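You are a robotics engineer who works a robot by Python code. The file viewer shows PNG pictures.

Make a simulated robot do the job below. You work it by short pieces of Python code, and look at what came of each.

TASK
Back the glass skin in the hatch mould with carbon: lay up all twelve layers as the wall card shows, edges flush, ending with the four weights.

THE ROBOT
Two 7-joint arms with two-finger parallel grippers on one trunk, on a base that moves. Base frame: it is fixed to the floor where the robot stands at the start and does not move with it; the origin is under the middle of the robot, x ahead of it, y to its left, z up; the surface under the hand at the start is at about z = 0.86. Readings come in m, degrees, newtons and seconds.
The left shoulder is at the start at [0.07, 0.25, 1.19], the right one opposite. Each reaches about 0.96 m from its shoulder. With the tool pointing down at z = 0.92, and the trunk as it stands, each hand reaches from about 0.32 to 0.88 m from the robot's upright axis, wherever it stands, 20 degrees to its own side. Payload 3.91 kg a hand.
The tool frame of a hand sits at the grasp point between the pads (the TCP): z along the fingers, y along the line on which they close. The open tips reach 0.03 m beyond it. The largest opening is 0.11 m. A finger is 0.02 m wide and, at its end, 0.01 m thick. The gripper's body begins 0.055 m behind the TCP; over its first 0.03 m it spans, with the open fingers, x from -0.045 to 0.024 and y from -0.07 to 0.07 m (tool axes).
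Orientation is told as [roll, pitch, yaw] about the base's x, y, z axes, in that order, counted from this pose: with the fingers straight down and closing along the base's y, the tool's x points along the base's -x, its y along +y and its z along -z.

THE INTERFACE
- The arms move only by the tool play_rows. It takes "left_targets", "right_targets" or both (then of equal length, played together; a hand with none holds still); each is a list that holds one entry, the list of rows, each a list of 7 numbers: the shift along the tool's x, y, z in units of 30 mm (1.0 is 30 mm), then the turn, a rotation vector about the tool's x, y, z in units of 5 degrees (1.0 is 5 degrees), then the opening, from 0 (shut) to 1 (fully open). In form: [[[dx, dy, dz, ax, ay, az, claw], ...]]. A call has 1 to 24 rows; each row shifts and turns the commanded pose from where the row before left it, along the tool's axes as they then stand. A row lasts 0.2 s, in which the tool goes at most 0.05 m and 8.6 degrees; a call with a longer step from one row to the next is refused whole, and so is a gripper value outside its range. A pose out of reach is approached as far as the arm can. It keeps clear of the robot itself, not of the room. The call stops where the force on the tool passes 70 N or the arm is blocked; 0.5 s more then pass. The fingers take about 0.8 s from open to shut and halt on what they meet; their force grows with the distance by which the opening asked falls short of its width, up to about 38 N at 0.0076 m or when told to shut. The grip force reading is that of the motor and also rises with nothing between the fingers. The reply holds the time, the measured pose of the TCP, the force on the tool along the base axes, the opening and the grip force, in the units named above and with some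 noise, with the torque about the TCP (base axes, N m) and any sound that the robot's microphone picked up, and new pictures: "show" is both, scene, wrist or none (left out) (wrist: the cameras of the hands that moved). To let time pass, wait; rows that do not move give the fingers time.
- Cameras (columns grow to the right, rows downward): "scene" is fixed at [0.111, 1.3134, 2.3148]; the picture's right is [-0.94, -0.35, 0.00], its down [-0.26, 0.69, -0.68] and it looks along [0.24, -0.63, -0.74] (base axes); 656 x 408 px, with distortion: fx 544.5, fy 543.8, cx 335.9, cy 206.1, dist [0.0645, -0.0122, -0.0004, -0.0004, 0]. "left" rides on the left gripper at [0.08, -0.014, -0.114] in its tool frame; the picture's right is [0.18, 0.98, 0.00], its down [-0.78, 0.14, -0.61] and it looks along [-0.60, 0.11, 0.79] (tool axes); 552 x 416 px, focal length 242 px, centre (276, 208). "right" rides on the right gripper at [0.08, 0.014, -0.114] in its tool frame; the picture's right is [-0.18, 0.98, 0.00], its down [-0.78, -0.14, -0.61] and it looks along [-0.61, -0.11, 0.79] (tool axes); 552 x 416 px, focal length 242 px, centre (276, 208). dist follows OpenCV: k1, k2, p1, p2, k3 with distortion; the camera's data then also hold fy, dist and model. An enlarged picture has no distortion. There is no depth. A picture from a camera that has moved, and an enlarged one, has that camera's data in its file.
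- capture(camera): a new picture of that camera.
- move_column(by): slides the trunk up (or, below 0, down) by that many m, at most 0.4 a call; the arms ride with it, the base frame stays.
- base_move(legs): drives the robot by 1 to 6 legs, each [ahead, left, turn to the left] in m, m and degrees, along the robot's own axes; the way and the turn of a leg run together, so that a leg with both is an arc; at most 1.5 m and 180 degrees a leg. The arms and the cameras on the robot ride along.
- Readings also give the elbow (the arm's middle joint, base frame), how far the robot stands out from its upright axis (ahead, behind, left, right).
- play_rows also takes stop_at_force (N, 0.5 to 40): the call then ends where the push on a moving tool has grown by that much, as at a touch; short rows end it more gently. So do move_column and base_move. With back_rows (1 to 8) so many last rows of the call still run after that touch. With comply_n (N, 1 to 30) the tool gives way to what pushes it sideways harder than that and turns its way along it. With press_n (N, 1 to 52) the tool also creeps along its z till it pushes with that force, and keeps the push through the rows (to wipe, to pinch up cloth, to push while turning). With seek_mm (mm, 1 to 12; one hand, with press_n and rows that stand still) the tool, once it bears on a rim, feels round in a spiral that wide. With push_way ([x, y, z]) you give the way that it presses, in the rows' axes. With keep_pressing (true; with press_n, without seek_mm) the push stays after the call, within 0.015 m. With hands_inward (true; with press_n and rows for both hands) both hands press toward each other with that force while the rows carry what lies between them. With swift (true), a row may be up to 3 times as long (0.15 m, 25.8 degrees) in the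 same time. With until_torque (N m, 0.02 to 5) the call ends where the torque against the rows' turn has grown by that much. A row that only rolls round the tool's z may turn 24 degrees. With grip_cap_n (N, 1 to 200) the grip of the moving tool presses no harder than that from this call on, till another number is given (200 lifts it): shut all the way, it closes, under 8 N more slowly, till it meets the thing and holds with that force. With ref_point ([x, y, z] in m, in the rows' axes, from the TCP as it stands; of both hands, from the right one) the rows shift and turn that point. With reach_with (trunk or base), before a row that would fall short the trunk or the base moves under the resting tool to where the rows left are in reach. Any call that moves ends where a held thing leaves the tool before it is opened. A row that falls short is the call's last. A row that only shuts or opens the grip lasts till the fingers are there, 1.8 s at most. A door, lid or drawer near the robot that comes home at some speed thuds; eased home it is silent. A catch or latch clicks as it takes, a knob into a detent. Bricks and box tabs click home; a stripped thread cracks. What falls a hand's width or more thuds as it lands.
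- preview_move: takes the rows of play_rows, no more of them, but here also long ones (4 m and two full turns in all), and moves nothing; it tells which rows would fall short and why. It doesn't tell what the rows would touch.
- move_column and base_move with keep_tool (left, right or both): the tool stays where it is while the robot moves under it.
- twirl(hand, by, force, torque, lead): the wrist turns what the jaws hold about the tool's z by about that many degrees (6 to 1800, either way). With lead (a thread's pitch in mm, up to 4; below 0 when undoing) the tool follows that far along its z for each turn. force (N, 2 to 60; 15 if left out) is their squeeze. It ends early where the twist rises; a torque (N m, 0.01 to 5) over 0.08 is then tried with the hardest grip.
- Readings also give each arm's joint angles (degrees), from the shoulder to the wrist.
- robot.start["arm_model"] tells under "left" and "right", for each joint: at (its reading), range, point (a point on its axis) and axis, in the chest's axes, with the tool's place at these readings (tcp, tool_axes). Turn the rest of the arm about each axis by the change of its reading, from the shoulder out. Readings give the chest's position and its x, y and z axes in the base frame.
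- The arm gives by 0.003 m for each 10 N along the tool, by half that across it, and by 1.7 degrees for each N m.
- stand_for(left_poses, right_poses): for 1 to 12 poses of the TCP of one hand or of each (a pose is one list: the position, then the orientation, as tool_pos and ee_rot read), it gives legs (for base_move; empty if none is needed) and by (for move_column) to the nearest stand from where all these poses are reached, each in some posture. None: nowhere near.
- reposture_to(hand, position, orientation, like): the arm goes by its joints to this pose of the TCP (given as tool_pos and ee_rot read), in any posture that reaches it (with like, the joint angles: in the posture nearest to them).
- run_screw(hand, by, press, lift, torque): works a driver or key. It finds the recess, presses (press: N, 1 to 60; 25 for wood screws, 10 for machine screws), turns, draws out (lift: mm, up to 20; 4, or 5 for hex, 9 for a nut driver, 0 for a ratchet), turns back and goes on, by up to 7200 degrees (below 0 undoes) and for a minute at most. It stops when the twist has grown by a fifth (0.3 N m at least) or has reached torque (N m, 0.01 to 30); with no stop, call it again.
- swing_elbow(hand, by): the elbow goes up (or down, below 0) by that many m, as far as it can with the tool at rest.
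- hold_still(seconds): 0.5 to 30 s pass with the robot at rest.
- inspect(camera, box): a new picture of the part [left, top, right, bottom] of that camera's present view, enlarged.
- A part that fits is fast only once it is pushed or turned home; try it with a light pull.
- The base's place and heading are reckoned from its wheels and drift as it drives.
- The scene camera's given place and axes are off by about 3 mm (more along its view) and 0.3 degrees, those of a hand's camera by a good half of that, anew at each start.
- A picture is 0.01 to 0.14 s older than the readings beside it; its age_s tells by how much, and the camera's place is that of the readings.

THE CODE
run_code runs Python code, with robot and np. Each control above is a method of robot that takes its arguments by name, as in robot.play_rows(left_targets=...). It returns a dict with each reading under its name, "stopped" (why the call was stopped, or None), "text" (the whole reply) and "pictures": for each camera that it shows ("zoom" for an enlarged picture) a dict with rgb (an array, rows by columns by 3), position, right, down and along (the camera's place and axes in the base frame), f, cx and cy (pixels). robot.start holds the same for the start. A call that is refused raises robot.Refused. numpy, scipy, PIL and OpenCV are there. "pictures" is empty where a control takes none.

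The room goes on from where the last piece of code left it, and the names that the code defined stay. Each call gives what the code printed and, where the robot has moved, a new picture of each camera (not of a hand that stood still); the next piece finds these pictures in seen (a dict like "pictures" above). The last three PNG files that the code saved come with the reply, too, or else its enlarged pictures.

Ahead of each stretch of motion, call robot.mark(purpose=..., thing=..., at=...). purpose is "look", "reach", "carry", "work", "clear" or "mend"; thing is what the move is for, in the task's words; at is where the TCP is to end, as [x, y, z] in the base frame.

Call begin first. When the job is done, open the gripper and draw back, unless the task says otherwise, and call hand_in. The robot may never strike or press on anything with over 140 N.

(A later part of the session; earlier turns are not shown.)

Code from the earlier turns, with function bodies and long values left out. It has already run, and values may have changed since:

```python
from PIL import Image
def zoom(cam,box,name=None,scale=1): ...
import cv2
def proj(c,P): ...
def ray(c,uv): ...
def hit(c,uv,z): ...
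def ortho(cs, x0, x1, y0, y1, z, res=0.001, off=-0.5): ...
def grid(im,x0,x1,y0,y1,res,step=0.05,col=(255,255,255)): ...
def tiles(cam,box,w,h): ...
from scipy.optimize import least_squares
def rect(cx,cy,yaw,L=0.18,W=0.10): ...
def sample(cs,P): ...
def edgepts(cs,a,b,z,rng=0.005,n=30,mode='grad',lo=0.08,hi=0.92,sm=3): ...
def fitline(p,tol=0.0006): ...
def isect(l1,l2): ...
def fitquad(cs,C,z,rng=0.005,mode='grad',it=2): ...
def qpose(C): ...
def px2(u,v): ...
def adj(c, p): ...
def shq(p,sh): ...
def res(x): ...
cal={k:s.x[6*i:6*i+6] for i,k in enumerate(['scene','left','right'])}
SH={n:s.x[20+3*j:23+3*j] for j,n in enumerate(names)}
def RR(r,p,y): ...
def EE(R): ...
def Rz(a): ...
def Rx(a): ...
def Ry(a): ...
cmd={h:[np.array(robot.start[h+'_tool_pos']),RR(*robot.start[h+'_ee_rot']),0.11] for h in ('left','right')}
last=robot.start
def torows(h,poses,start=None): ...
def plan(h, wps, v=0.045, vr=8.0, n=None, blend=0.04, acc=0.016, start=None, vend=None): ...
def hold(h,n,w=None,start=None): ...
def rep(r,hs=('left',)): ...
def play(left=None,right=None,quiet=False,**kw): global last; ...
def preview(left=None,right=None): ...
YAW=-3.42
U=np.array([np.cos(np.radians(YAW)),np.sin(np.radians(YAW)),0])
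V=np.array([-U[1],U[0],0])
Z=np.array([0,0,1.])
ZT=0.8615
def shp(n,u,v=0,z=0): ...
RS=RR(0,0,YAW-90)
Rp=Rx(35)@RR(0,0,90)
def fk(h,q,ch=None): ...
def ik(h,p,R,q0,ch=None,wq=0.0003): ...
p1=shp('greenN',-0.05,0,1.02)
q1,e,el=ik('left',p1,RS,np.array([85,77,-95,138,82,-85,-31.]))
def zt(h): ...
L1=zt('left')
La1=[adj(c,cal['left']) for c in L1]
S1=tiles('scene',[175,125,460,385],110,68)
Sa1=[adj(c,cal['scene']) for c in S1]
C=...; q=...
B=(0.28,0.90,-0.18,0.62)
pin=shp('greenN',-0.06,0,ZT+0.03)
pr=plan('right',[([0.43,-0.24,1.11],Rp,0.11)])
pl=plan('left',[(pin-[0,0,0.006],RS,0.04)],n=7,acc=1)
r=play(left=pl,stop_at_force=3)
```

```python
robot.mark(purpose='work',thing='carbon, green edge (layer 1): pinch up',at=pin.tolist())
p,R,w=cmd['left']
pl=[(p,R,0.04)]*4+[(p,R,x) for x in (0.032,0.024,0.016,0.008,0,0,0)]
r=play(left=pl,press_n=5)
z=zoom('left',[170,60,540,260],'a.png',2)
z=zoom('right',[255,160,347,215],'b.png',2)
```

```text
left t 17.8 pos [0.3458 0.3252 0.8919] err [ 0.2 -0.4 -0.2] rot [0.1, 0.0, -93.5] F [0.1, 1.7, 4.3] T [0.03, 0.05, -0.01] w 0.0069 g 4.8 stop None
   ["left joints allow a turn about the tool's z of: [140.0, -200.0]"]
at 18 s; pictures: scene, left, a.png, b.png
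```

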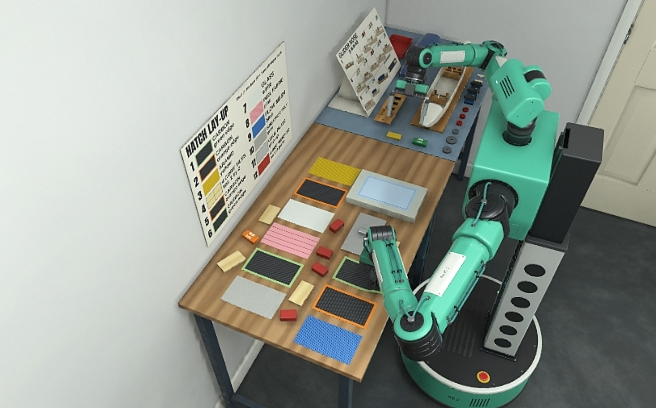

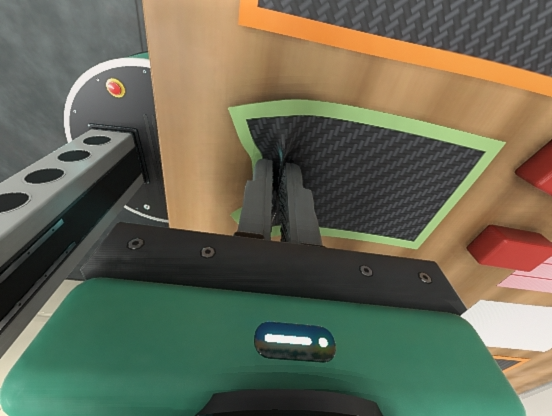

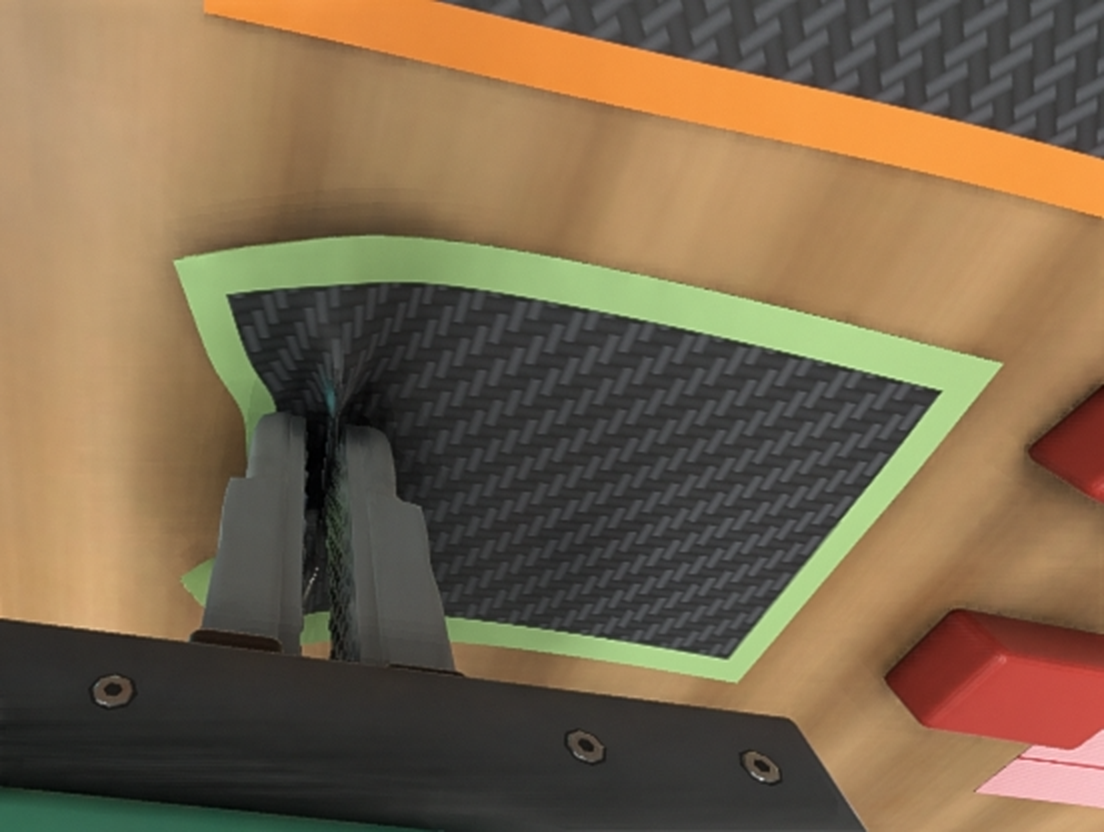

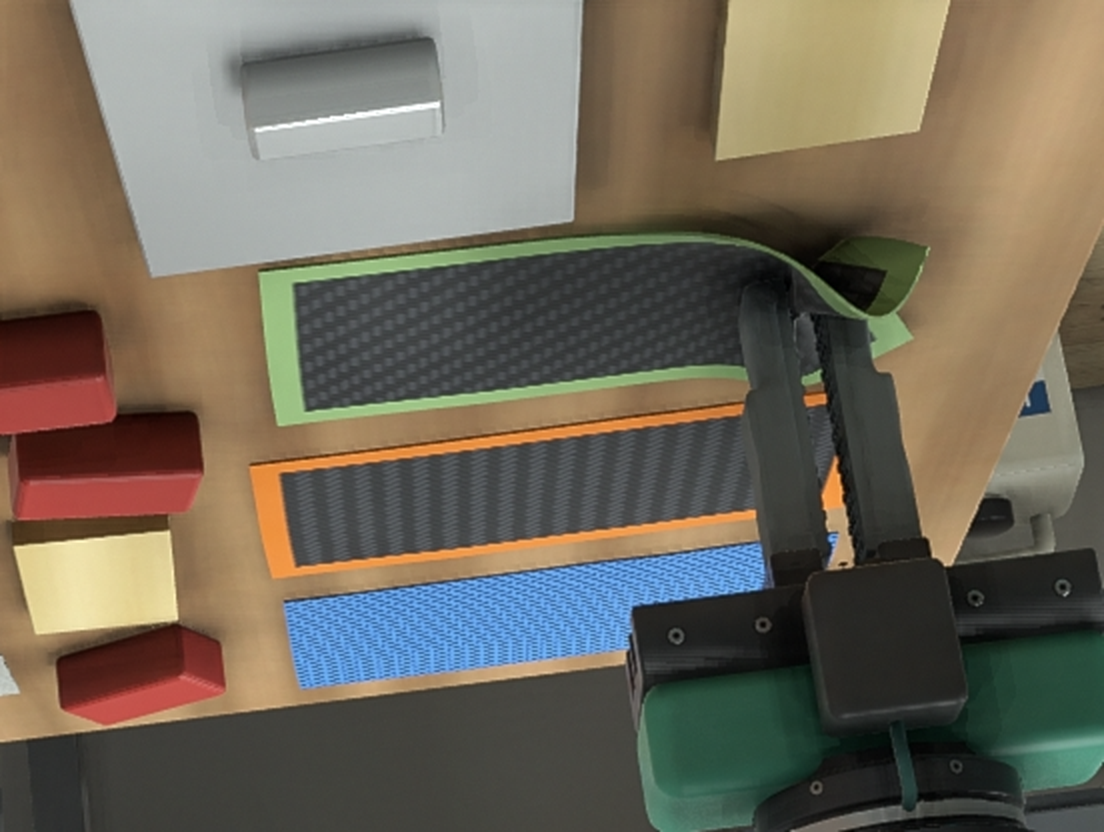

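```python
r=robot.capture(camera='left');print(r['text']);print(r.keys())
z=zoom('left',[220,100,340,190],'a.png',2)
```

```text
taken
dict_keys(['stopped', 'text', 'taken', 'pictures'])
at 18 s; pictures: a.png
```

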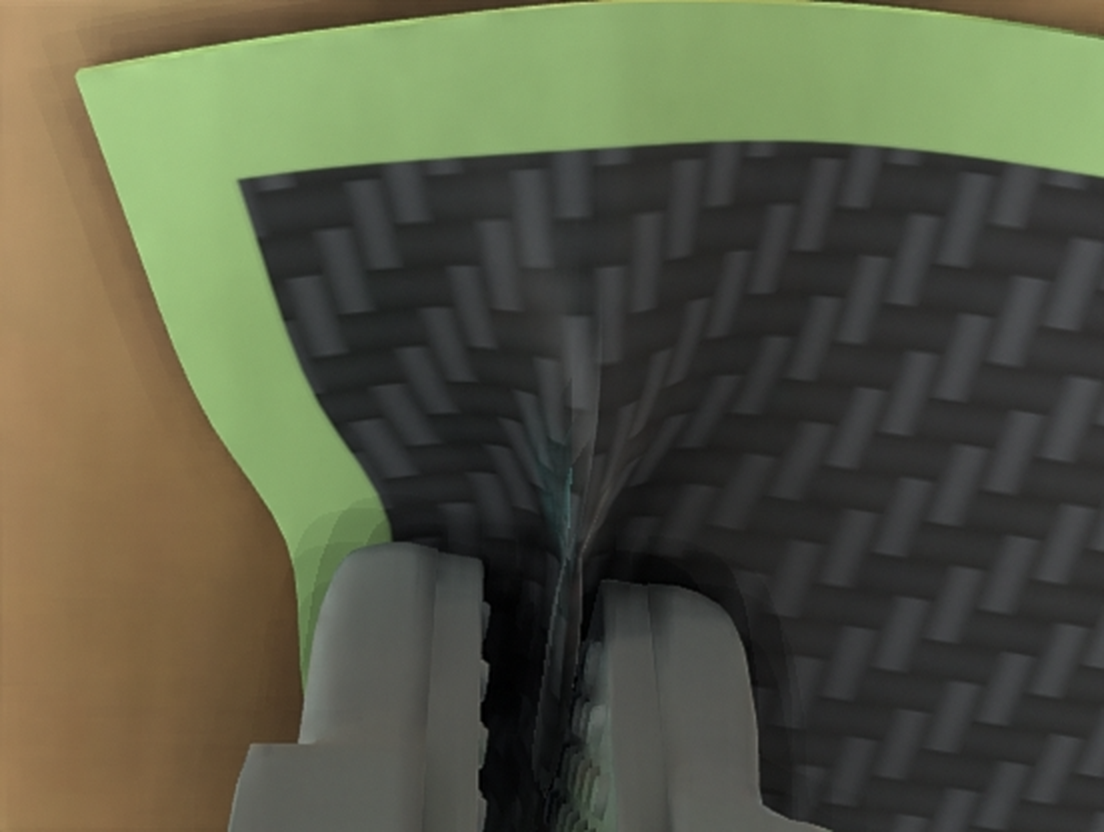

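```python
cmd['left'][2]=0.0
r=play(left=hold('left',2,0.0))
```

```text
left t 18.3 pos [0.3458 0.3252 0.8919] err [0. 0. 0.] rot [0.1, 0.0, -93.5] F [-0.8, 1.7, 4.3] T [0.02, 0.02, 0.0] w 0.0069 g 4.8 stop None
   ["left joints allow a turn about the tool's z of: [140.0, -200.0]"]
at 18 s; pictures: scene
```

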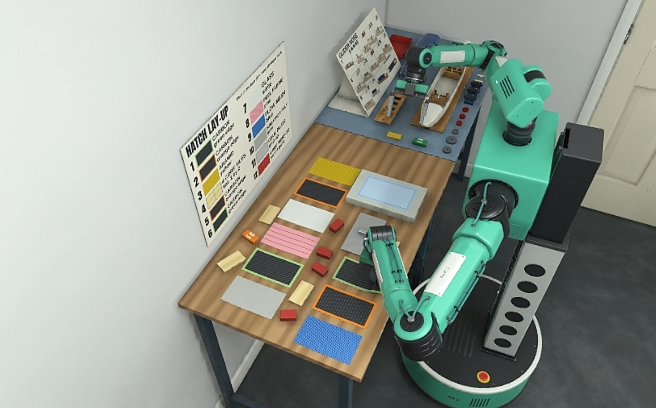

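```python
robot.mark(purpose='carry',thing='carbon, green edge (layer 1)',at=[0.367,-0.038,0.925])
p,R,w=cmd['left']
pl=[(p+[0,0,dz],R,0.0) for dz in (0.0006,0.0012,0.0018,0.0025,0.005,0.012,0.022,0.03)]
r=play(left=pl)
z=zoom('left',[170,60,540,260],'a.png',2)
def rz(box,name):
    z=zoom('right',box);im=Image.fromarray(z['rgb']).rotate(180).resize((1104,832),Image.LANCZOS);im.save(name);return z
z=rz([255,160,347,215],'b.png')
```

```text
left t 21.0 pos [0.3466 0.3267 0.9194] err [ 0.8  1.5 -2.5] rot [0.0, 0.0, -93.5] F [0.6, 0.0, 0.7] T [-0.02, 0.05, -0.01] w 0.0025 g 35.5 stop None
   ["left joints allow a turn about the tool's z of: [140.0, -200.0]"]
at 21 s; pictures: scene, left, a.png, b.png
```

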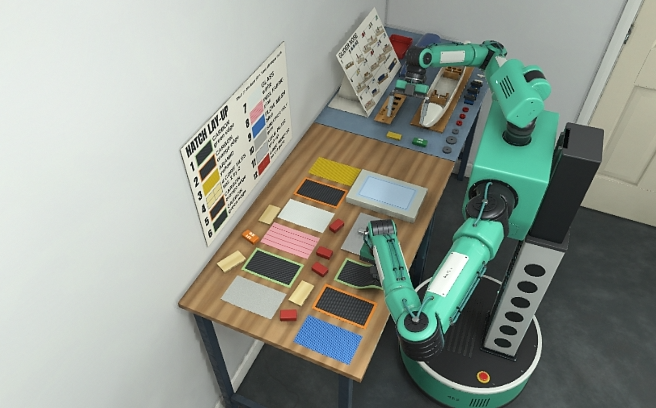

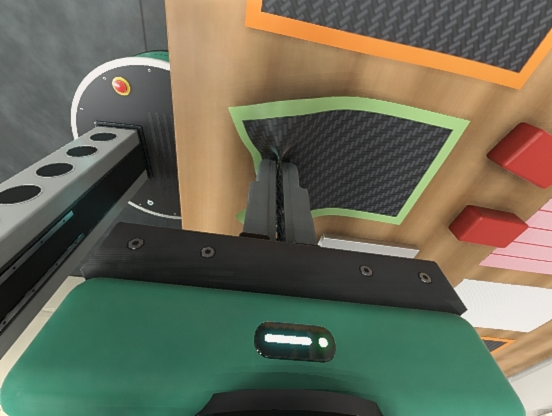

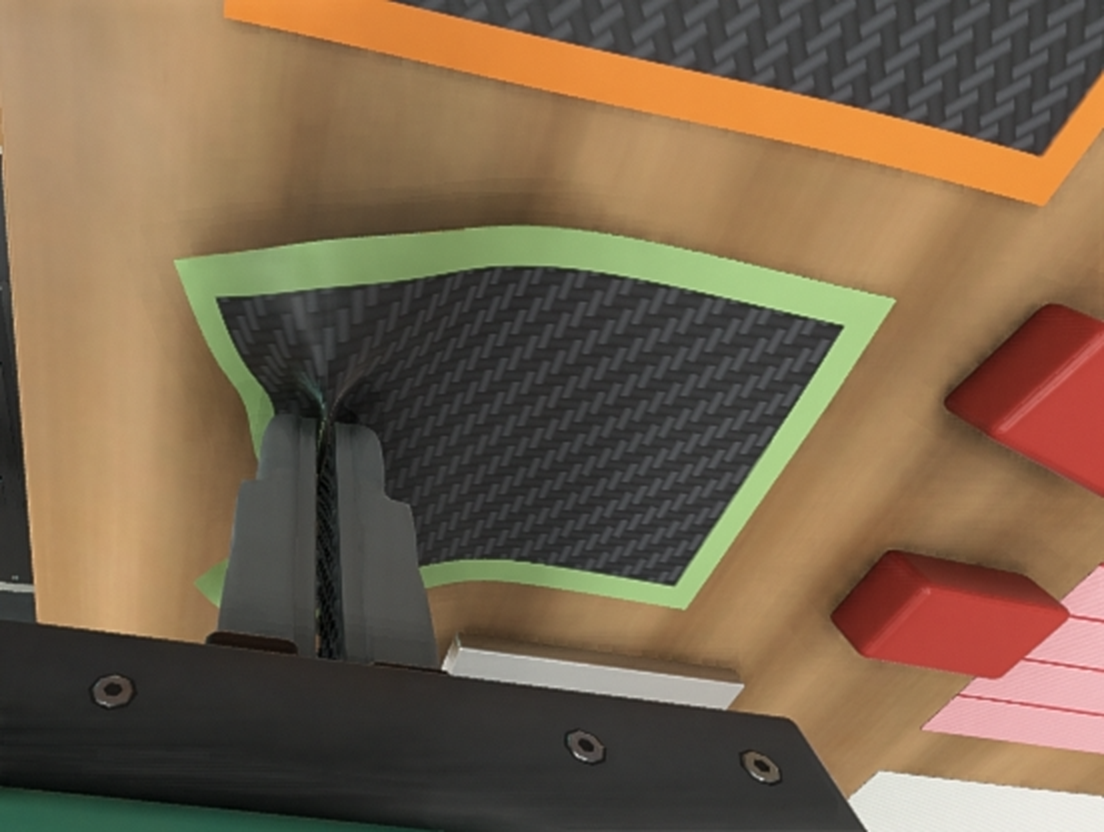

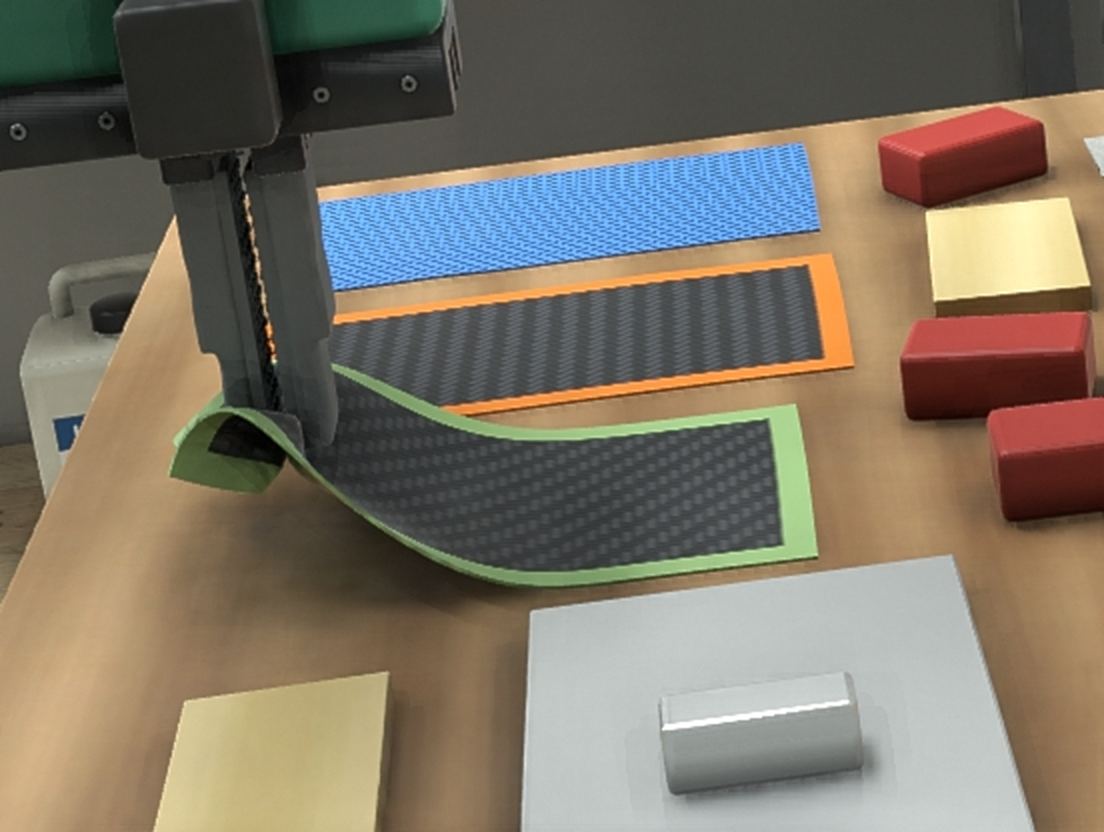

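```python
cmd['left'][0]=np.array(last['left_tool_pos'])
MC=np.array([0.4262,-0.0425,0]);ZM=0.892
def mp(u,v=0,z=0): return MC+u*U+v*V+z*Z
pl=plan('left',[(shp('greenN',0.0,0,1.08),RS,0),(mp(0.05,0,1.085),RS,0)],v=0.035,acc=0.01,blend=0.05)
print(len(pl));preview(left=pl[:24])
r=play(left=pl)
z=zoom('left',[170,60,540,260],'a.png',2)
z=rz([180,60,400,225],'b.png')
```

```text
19
every row is in reach
left t 25.9 pos [ 0.4777 -0.0467  1.0863] err [ 1.6 -1.2  1.3] rot [0.1, 0.1, -93.5] F [0.8, 0.6, -0.9] T [0.0, 0.02, 0.01] w 0.0025 g 36.3 stop None
   ["left joints allow a turn about the tool's z of: [170.0, -210.0]"]
at 26 s; pictures: scene, left, a.png, b.png
```

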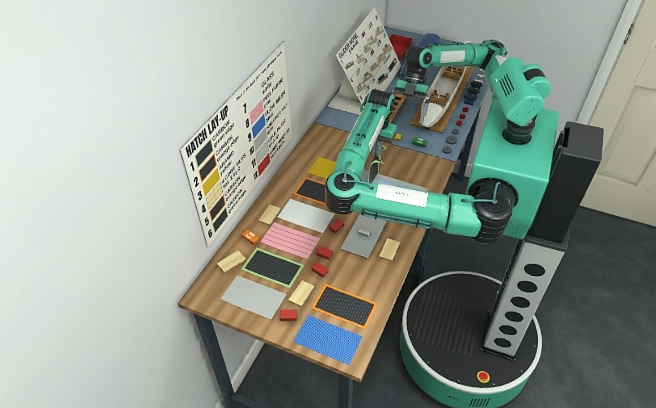

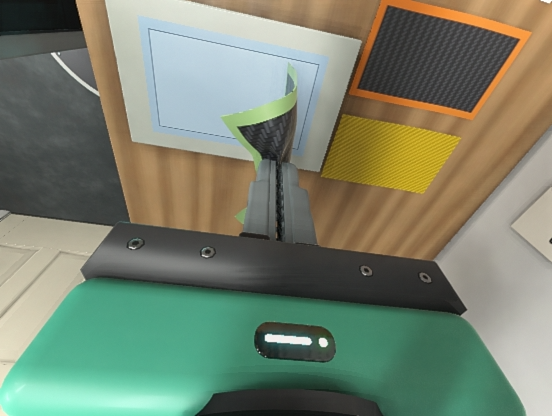

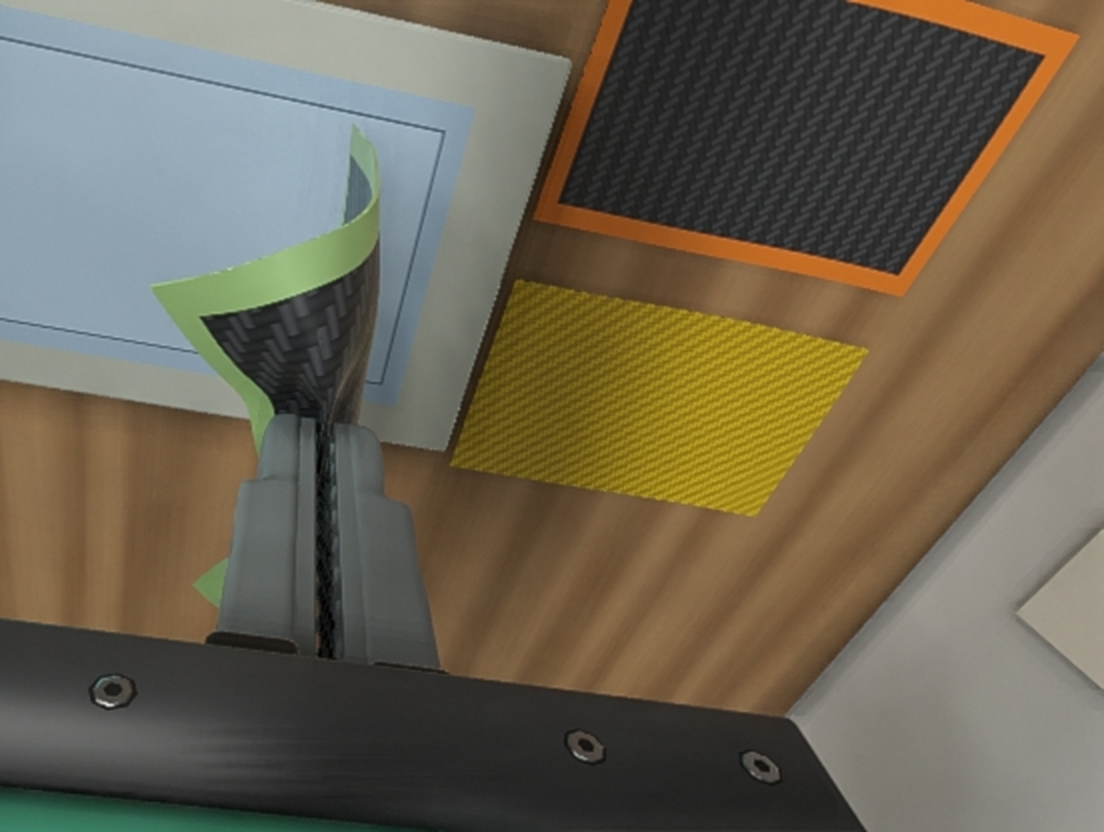

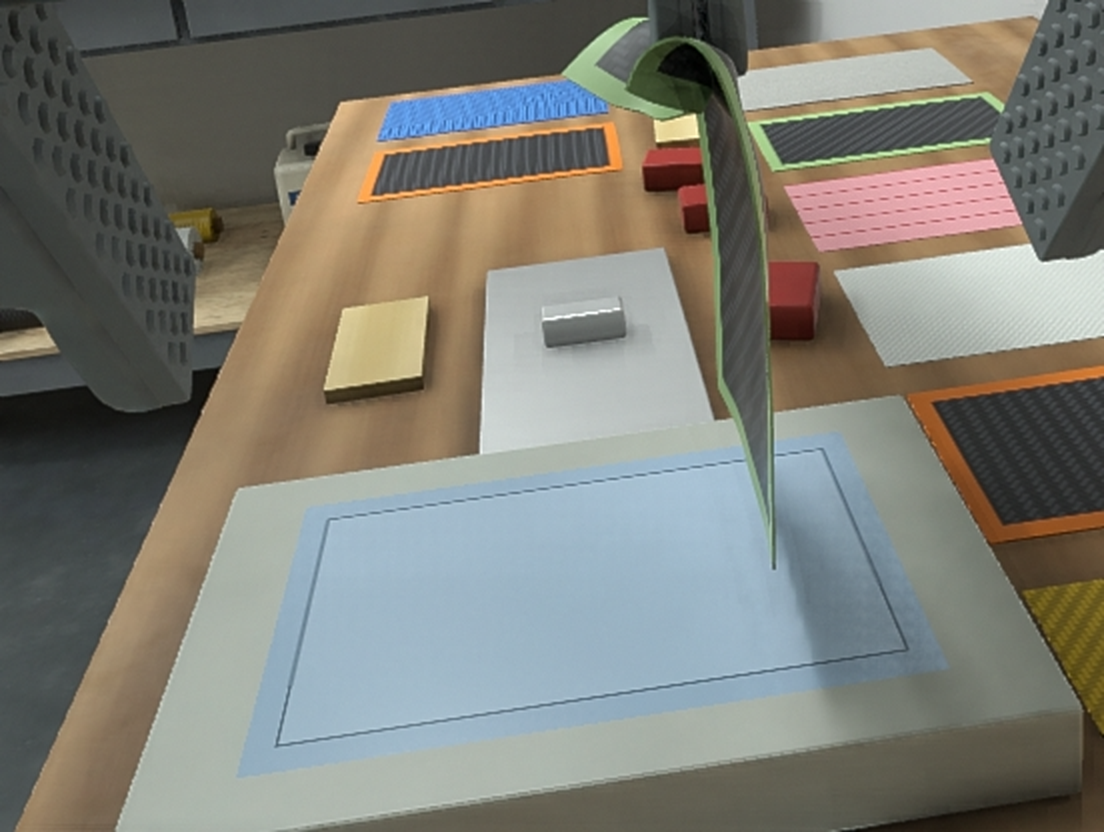

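```python
def tri(rays):
    A=np.zeros((3,3));b=np.zeros(3)
    for c,uv in rays:
        d=ray(c,uv);M=np.eye(3)-np.outer(d,d);A+=M;b+=M@c['position']
    P=np.linalg.solve(A,b)
    return P,[round(1000*np.linalg.norm(np.cross(P-c['position'],ray(c,uv))),1) for c,uv in rays]
zl=adj(zoom('left',[170,60,540,260]),cal['left']);zr=adj(zoom('right',[180,60,400,225]),cal['right'])
def rot2(u,v): return (552-u/2,416-v/2)
def tomould(P): 
    d=np.asarray(P)-MC;return np.stack([d@U,d@V,d[...,2]],-1)
P,e=tri([(zl,(354/2,124/2)),(zr,rot2(720,385))]);print('hang corner',tomould(P),e)
P2=hit(zr,rot2(774,568),P[2]);print(tomould(P2))
P,e=tri([(zl,(445/2,131/2)),(zr,rot2(823,449))]);print('outline far left',P,e)
P,e=tri([(zl,(381/2,383/2)),(zr,rot2(907,650))]);print('outline far right',P,e)
L2=tiles('left',[100,0,400,190],138,104);R2=tiles('right',[170,40,400,160],138,104)
for n,cs,k in (('L',L2,'left'),('R',R2,'right')):
    ca=[adj(c,cal[k]) for c in cs]
    C,q=fitquad(ca,rect(*MC[:2],YAW),0.892,0.004,mode='line');print(n,qpose(C),q)
```

```text
hang corner [0.0537 0.0518 0.9225] [np.float64(1.3), np.float64(1.3)]
[ 0.0514 -0.0466  0.9225]
outline far left [0.5189 0.0044 0.8898] [np.float64(1.4), np.float64(1.4)]
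outline far right [ 0.5124 -0.0968  0.8899] [np.float64(1.6), np.float64(1.6)]
L [ 0.4264 -0.0413 -3.5603 -3.351   0.1808  0.1013] [np.float64(1.0), np.float64(0.73), np.float64(1.0), np.float64(1.0)]
R [ 0.4236 -0.0436 -3.3872 -3.4179  0.1797  0.1005] [np.float64(1.0), np.float64(1.0), np.float64(1.0), np.float64(0.97)]
at 26 s; pictures: 139_zoom.png, 140_zoom.png, 141_zoom.png
```

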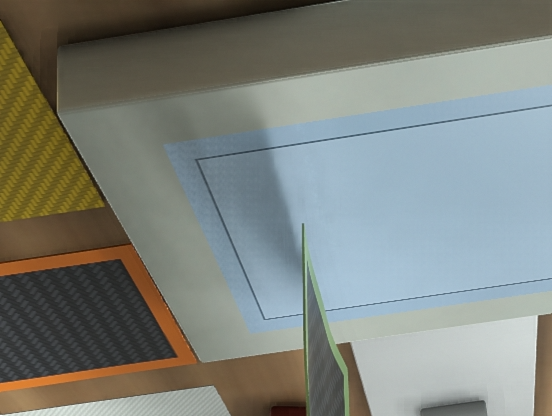

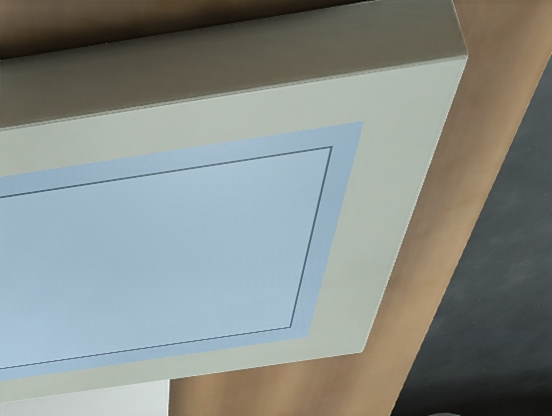

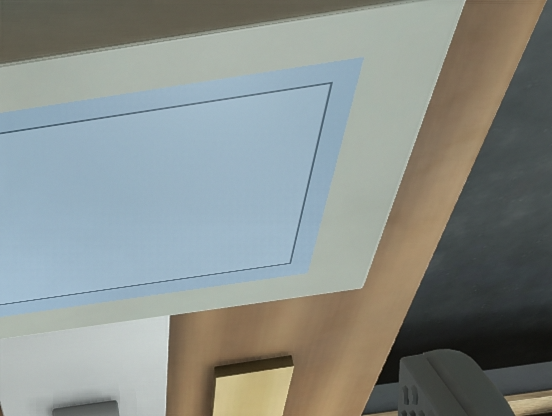

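```python
MC=np.array([0.4264,-0.0418,0]);ZM=0.8908
# right camera: tie it to the outline
ca=[adj(c,cal['right']) for c in R2]
C,q=fitquad(ca,rect(*MC[:2],YAW),0.892,0.004,mode='line')
uvR=proj(ca[0],np.c_[C,np.full(4,0.892)])[0]
OUT=np.c_[rect(*MC[:2],YAW,0.1812,0.1012),np.full(4,ZM)]
def f(p): return np.r_[((proj(adj(R2[0],p),OUT)[0]-uvR)/0.5).ravel(),(p-cal['right'])/np.array([.002]*3+[.003]*3)]
s=least_squares(f,cal['right']);print(s.x,s.fun);cal['rightP']=s.x
def sync(h='left'): cmd[h][0]=np.array(last[h+'_tool_pos'])
sync()
def tp(u,v,h,zs): return mp(u,v,zs+0.03+h)
wp=[(0.094,-0.003,0.146),(0.092,-0.003,0.132),(0.065,-0.003,0.121),(0.034,-0.002,0.10),(-0.006,-0.002,0.06),(-0.029,-0.001,0.027),(-0.036,-0.001,0.014)]
pl=plan('left',[(tp(*a,ZM),RS,0) for a in wp],v=0.016,acc=0.008,blend=0.015)
print(len(pl))
r=play(left=pl)
z=zoom('left',[170,60,540,260],'a.png',2)
z=rz([180,60,400,225],'b.png')
```

```text
[-0.0031  0.0017 -0.0005  0.0018 -0.0004 -0.004 ] [-0.0409 -0.324  -0.3025  0.1242 -0.1285  0.2035  0.4482 -0.0268 -1.1852  0.6474 -0.4195  0.1293 -0.3327  0.0759]
17
left t 29.9 pos [ 0.3881 -0.0385  0.933 ] err [-2.3  2.2 -1.8] rot [0.1, 0.1, -93.5] F [0.4, -0.4, -0.4] T [0.0, -0.05, 0.04] w 0.0025 g 35.9 stop None
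   ["left joints allow a turn about the tool's z of: [180.0, -170.0]"]
at 30 s; pictures: scene, left, a.png, b.png
```

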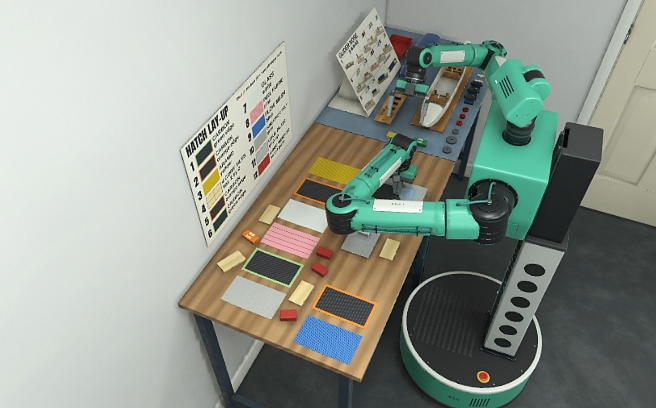

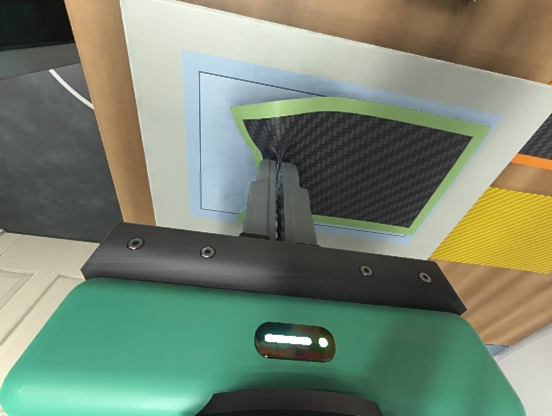

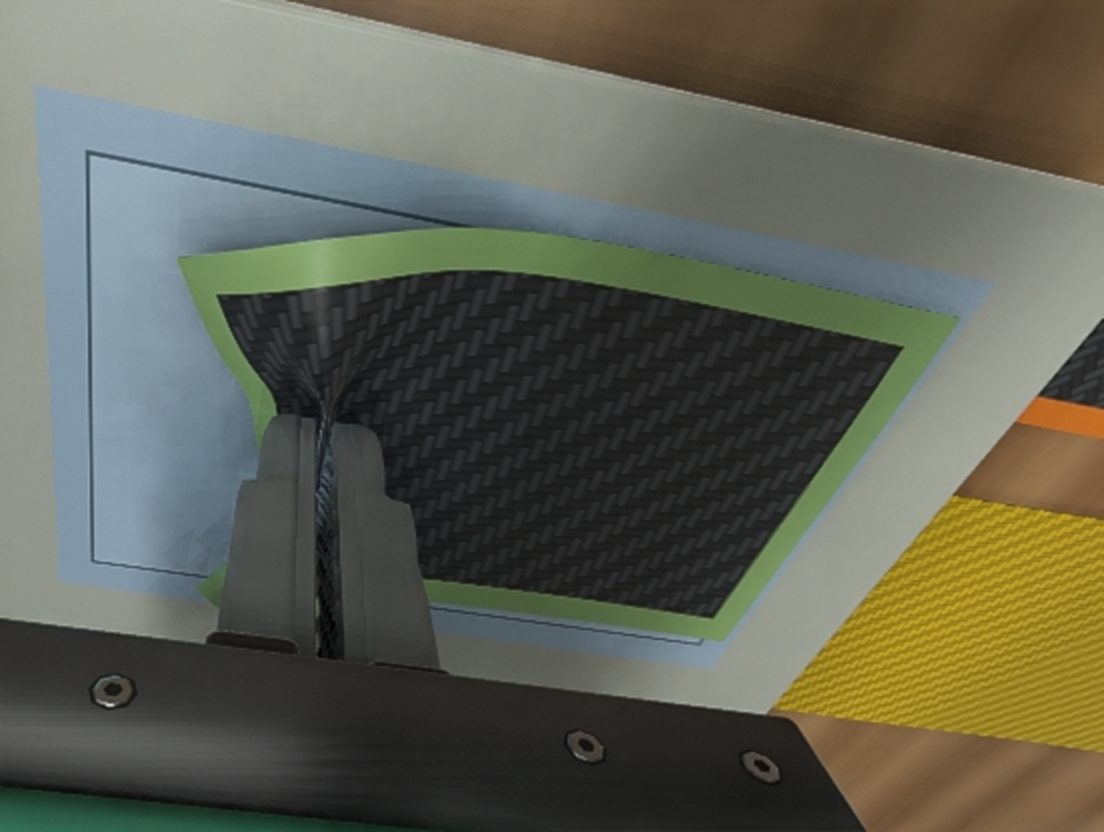

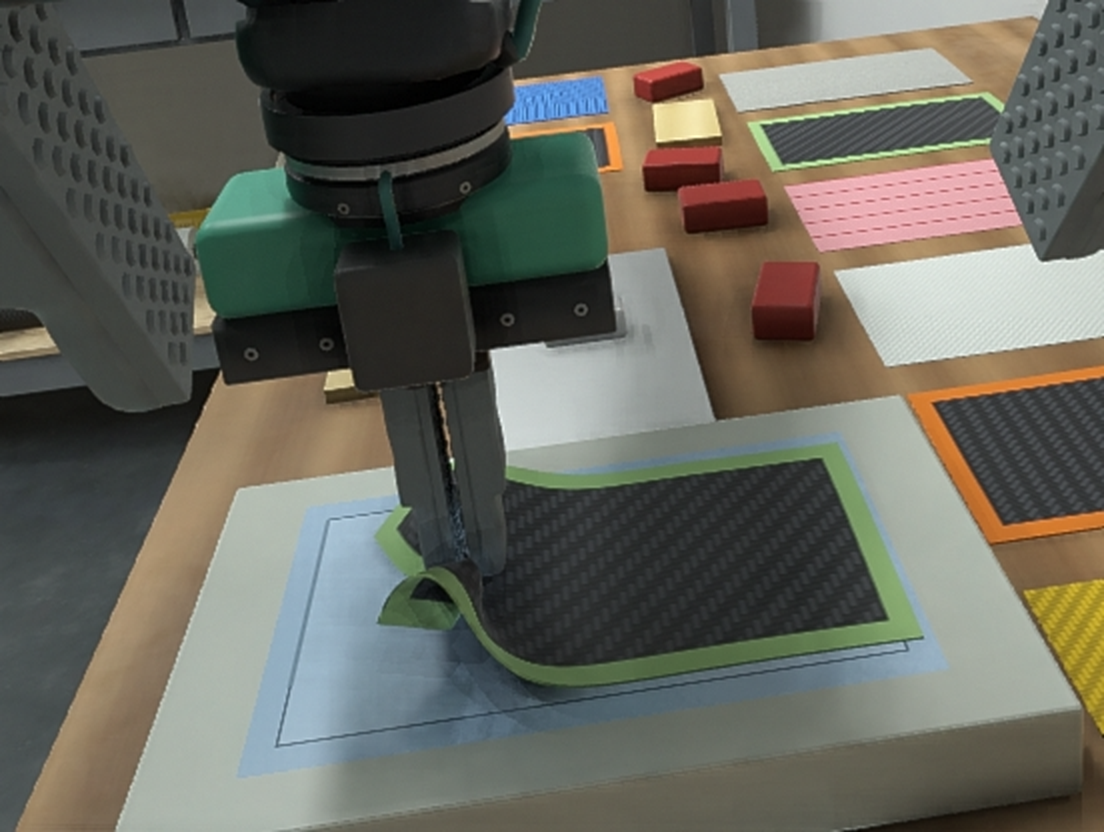

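```python
def mortho(cs,z,res=0.0003,ur=0.125,vr=0.075,off=-0.5):
    # right=+u, up=+v
    us=np.arange(-ur+res/2,ur,res);vs=np.arange(vr-res/2,-vr,-res)
    A,Bv=np.meshgrid(us,vs);P=MC+A[...,None]*U+Bv[...,None]*V+z*Z
    out=np.zeros(A.shape+(3,),np.uint8);best=np.zeros(A.shape)
    for c in cs:
        uv,zz=proj(c,P);h,w=c['rgb'].shape[:2];u=uv[...,0]+off;v=uv[...,1]+off
        m=np.minimum(np.minimum(u,w-1-u),np.minimum(v,h-1-v));m=np.where(zz>0,m,-1)*c['f']
        im=cv2.remap(np.ascontiguousarray(c['rgb']),u.astype(np.float32),v.astype(np.float32),cv2.INTER_CUBIC)
        s=m>best;out[s]=im[s];best[s]=m[s]
    for a in (-0.09,0.09):
        for b in (-0.05,0.05):
            cv2.drawMarker(out,(int((a+ur)/res),int((vr-b)/res)),(255,0,0),cv2.MARKER_CROSS,24,1)
    for a,b in ((0,0.05),(0,-0.05),(0.09,0),(-0.09,0),(0,0)):
        cv2.drawMarker(out,(int((a+ur)/res),int((vr-b)/res)),(255,0,0),cv2.MARKER_CROSS,14,1)
    return out
def camof(h):
    return robot.capture(camera=h)['pictures'][h]
def shot(h,pts,key=None,pad=6):
    c=camof(h);uv,zz=proj(c,np.array(pts));H,W=c['rgb'].shape[:2]
    l,t=np.maximum(uv.min(0)-pad,0);r_,b=np.minimum(uv.max(0)+pad,[W,H])
    return [adj(zoom(h,[int(l),int(t),int(r_),int(b)]),cal[key or h])]
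def mshots(z):
    pts=[mp(a,b,z) for a in (-0.11,0.11) for b in (-0.065,0.065)]
    return shot('left',pts),shot('right',pts,'rightP')
def mline(cs,a,b,z,rng=0.006,mode='grad'):
    p,g=edgepts(cs,mp(*a)[:2],mp(*b)[:2],z,rng,mode=mode,lo=0,hi=1)
    if len(p)<5: return None
    m,t,q=fitline(p,0.0004)
    m=tomould(np.r_[m,0])[:2];t=np.array([t@U[:2],t@V[:2]])
    k=0 if abs(a[0]-b[0])<abs(a[1]-b[1]) else 1
    f=lambda s:m[k]+t[k]/t[1-k]*(s-m[1-k])
    return np.round([1000*f(a[1-k]),1000*f(b[1-k]),q],1)
def show(z,name='a.png'):
    l,r_=mshots(z);Image.fromarray(np.vstack([mortho(l,z),mortho(r_,z)])).save(name);return l,r_
l,r_=show(0.892)
print(tomould(np.array(last['left_tool_pos'])))
for cs in (l,r_):
    print('far',mline(cs,(0.096,-0.04),(0.096,0.045),0.892,0.004),'left',mline(cs,(0.01,0.053),(0.085,0.053),0.892,0.004),'right',mline(cs,(0.01,-0.047),(0.085,-0.047),0.892,0.003))
```

```text
[-0.0384  0.001   0.933 ]
far [95.5 96.2  1. ] left [53.4 52.7  1. ] right [-48.4 -48.    1. ]
far [96.5 97.1  1. ] left [53.  51.9  1. ] right [-48.4 -48.4   1. ]
at 30 s; pictures: a.png
```

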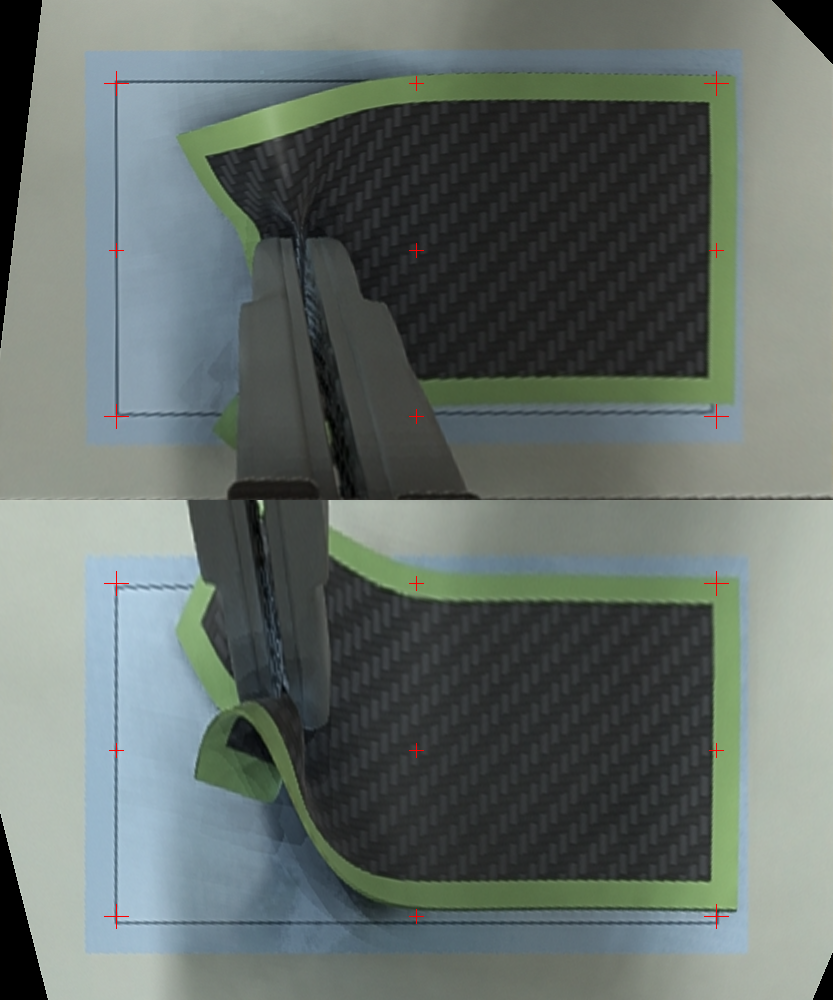

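```python
def rel(h,d): return cmd[h][0]+d
def off(h='left'): return cmd[h][0]-np.array(last[h+'_tool_pos'])
o=off()
pl=plan('left',[(tp(-0.0445,-0.0013,0.011,ZM)+o,RS,0),(tp(-0.0465,-0.0013,0.003,ZM)+o,RS,0)],v=0.005,acc=0.003,blend=0.003)
r=play(left=pl)
print(tomould(np.array(last['left_tool_pos'])))
l,r_=show(0.892)
for cs in (l,r_):
    print('far',mline(cs,(0.091,-0.04),(0.091,0.045),0.892,0.004),'left',mline(cs,(0.01,0.051),(0.085,0.051),0.892,0.003),'right',mline(cs,(0.01,-0.05),(0.085,-0.05),0.892,0.003))
```

```text
left t 31.5 pos [ 0.3796 -0.0395  0.9238] err [-2.6  3.  -1.8] rot [0.1, 0.1, -93.5] F [0.0, -0.2, -0.4] T [0.0, -0.02, -0.01] w 0.0025 g 35.6 stop None
   ["left joints allow a turn about the tool's z of: [180.0, -170.0]"]
[-0.0469 -0.0005  0.9238]
far [88.7 88.4  1. ] left [53.3 53.3  1. ] right [-47.9 -47.8   1. ]
far [90.7 90.9  1. ] left [51.6 51.8  1. ] right [-49.5 -48.6   1. ]
at 32 s; pictures: scene, left, a.png
```

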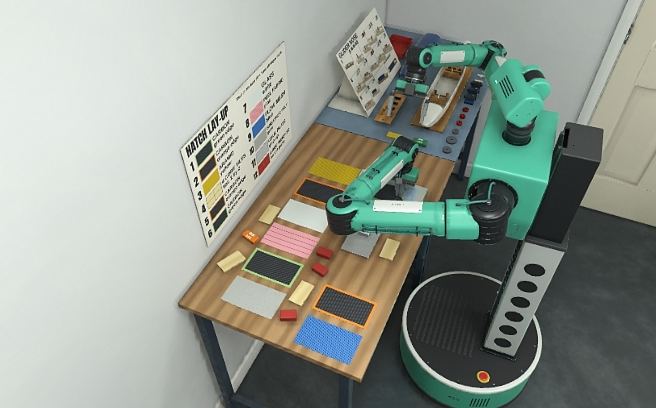

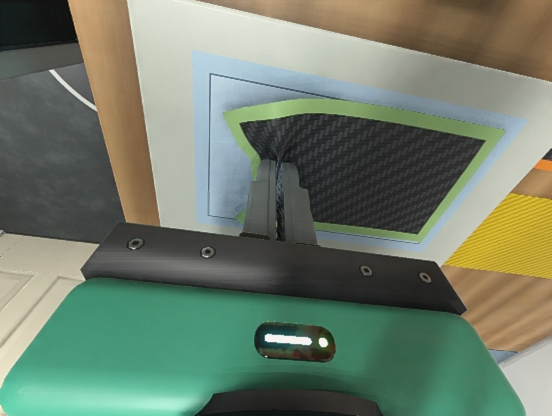

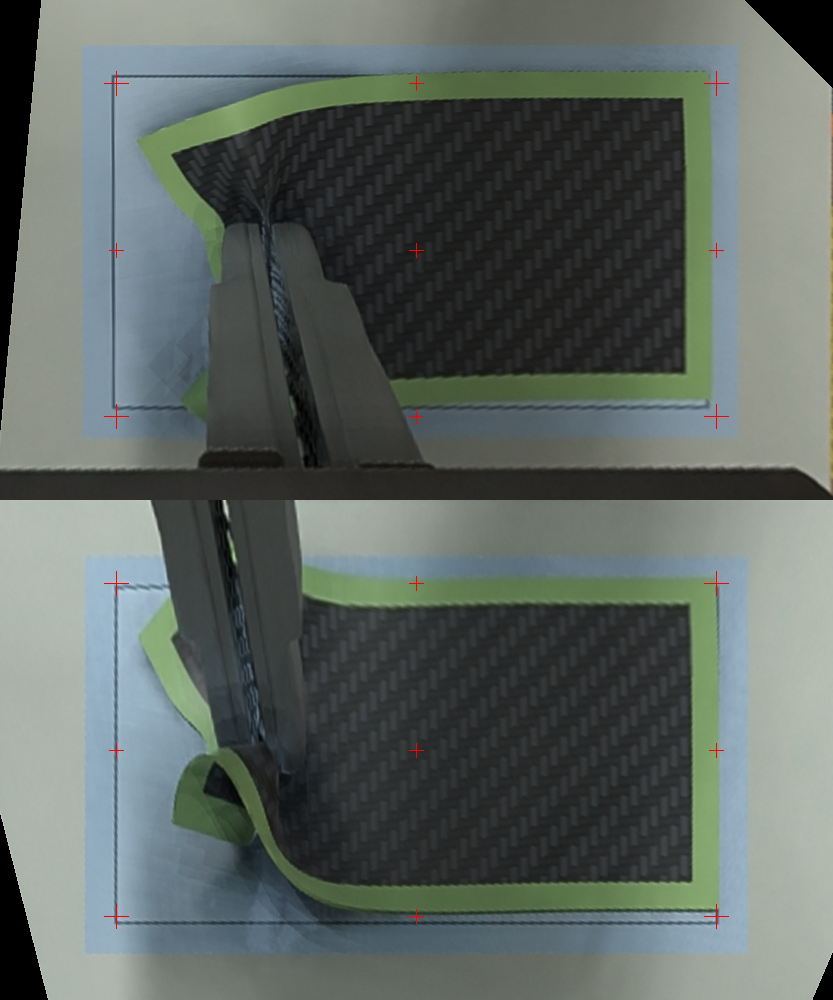

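```python
robot.mark(purpose='clear',thing='carbon, green edge (layer 1)',at=tp(-0.068,0,0.02,ZM).tolist())
p=cmd['left'][0].copy()
pl=[(p-U*(w/2)+Z*dz,RS,w) for w,dz in ((0.010,0),(0.020,0),(0.030,0.001),(0.040,0.003),(0.044,0.010),(0.044,0.02))]
r=play(left=pl)
l,r_=show(0.892)
z=rz([180,60,400,225],'b.png')
```

```text
left t 33.1 pos [ 0.3586 -0.0384  0.9446] err [-1.6  2.8 -1. ] rot [-0.2, 0.3, -93.4] F [0.0, 0.3, -0.4] T [0.01, 0.01, 0.02] w 0.0438 g 0.0 stop None
   ["left joints allow a turn about the tool's z of: [190.0, -160.0]"]
at 33 s; pictures: scene, left, a.png, b.png
```

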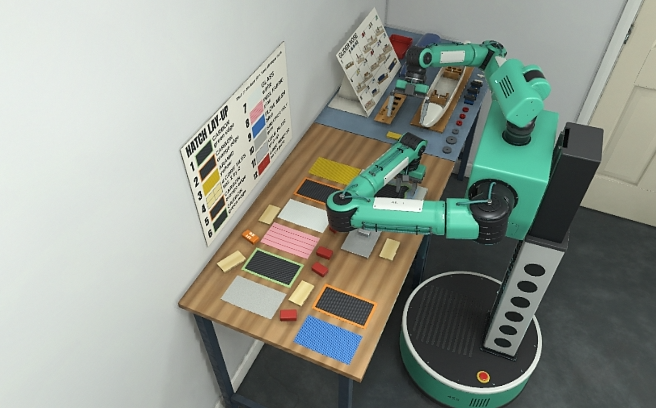

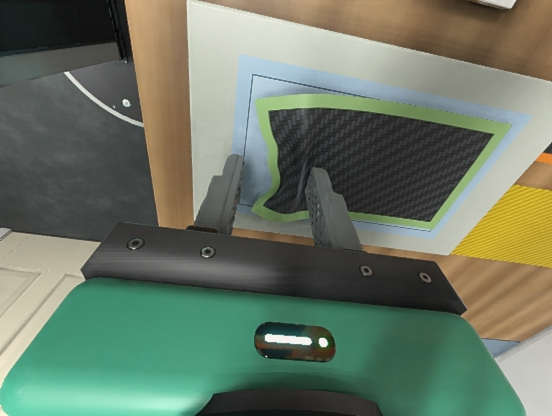

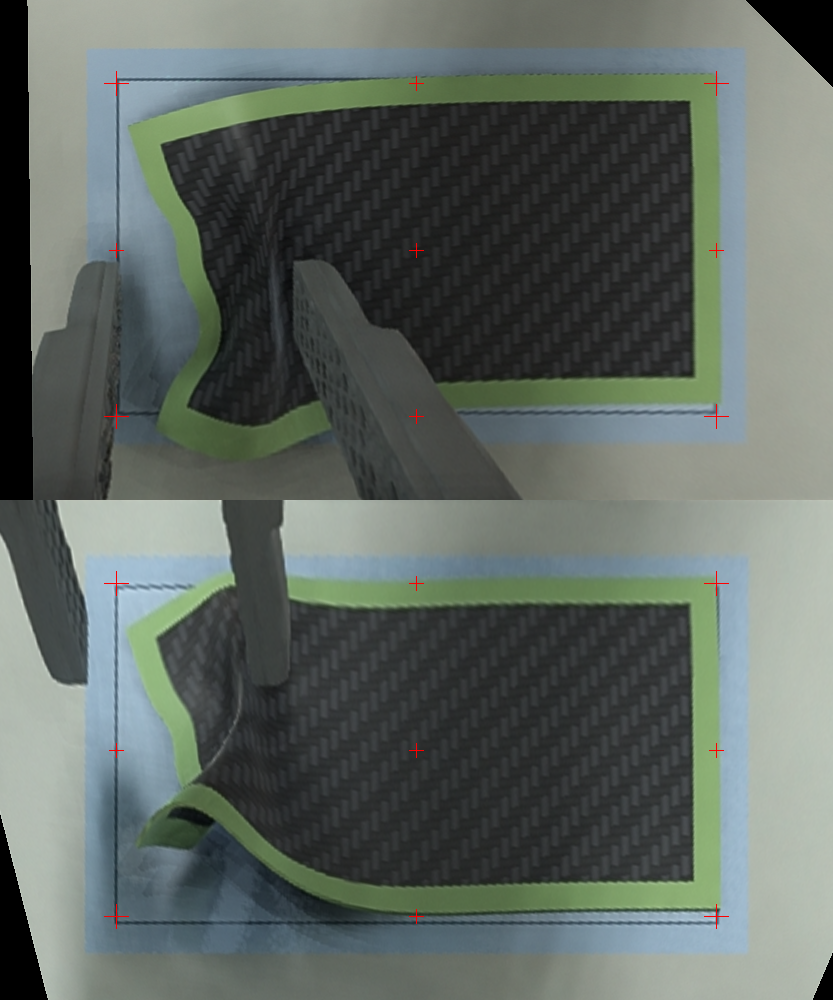

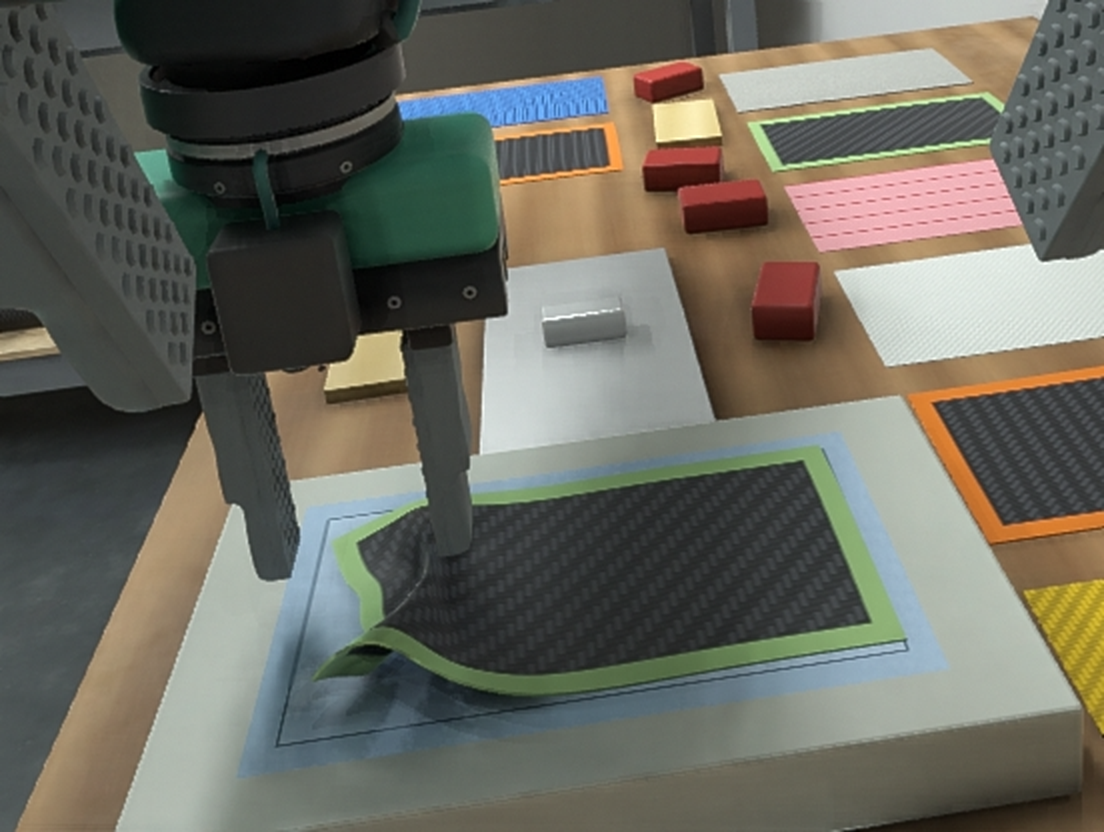

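```python
r=robot.hold_still(seconds=1.5);last=r
l,r_=show(0.892)
z=rz([290,75,370,145],'b.png')
z=zoom('left',[225,80,345,235],'c.png',2)
```

```text
at 35 s; pictures: scene, a.png, b.png, c.png
```

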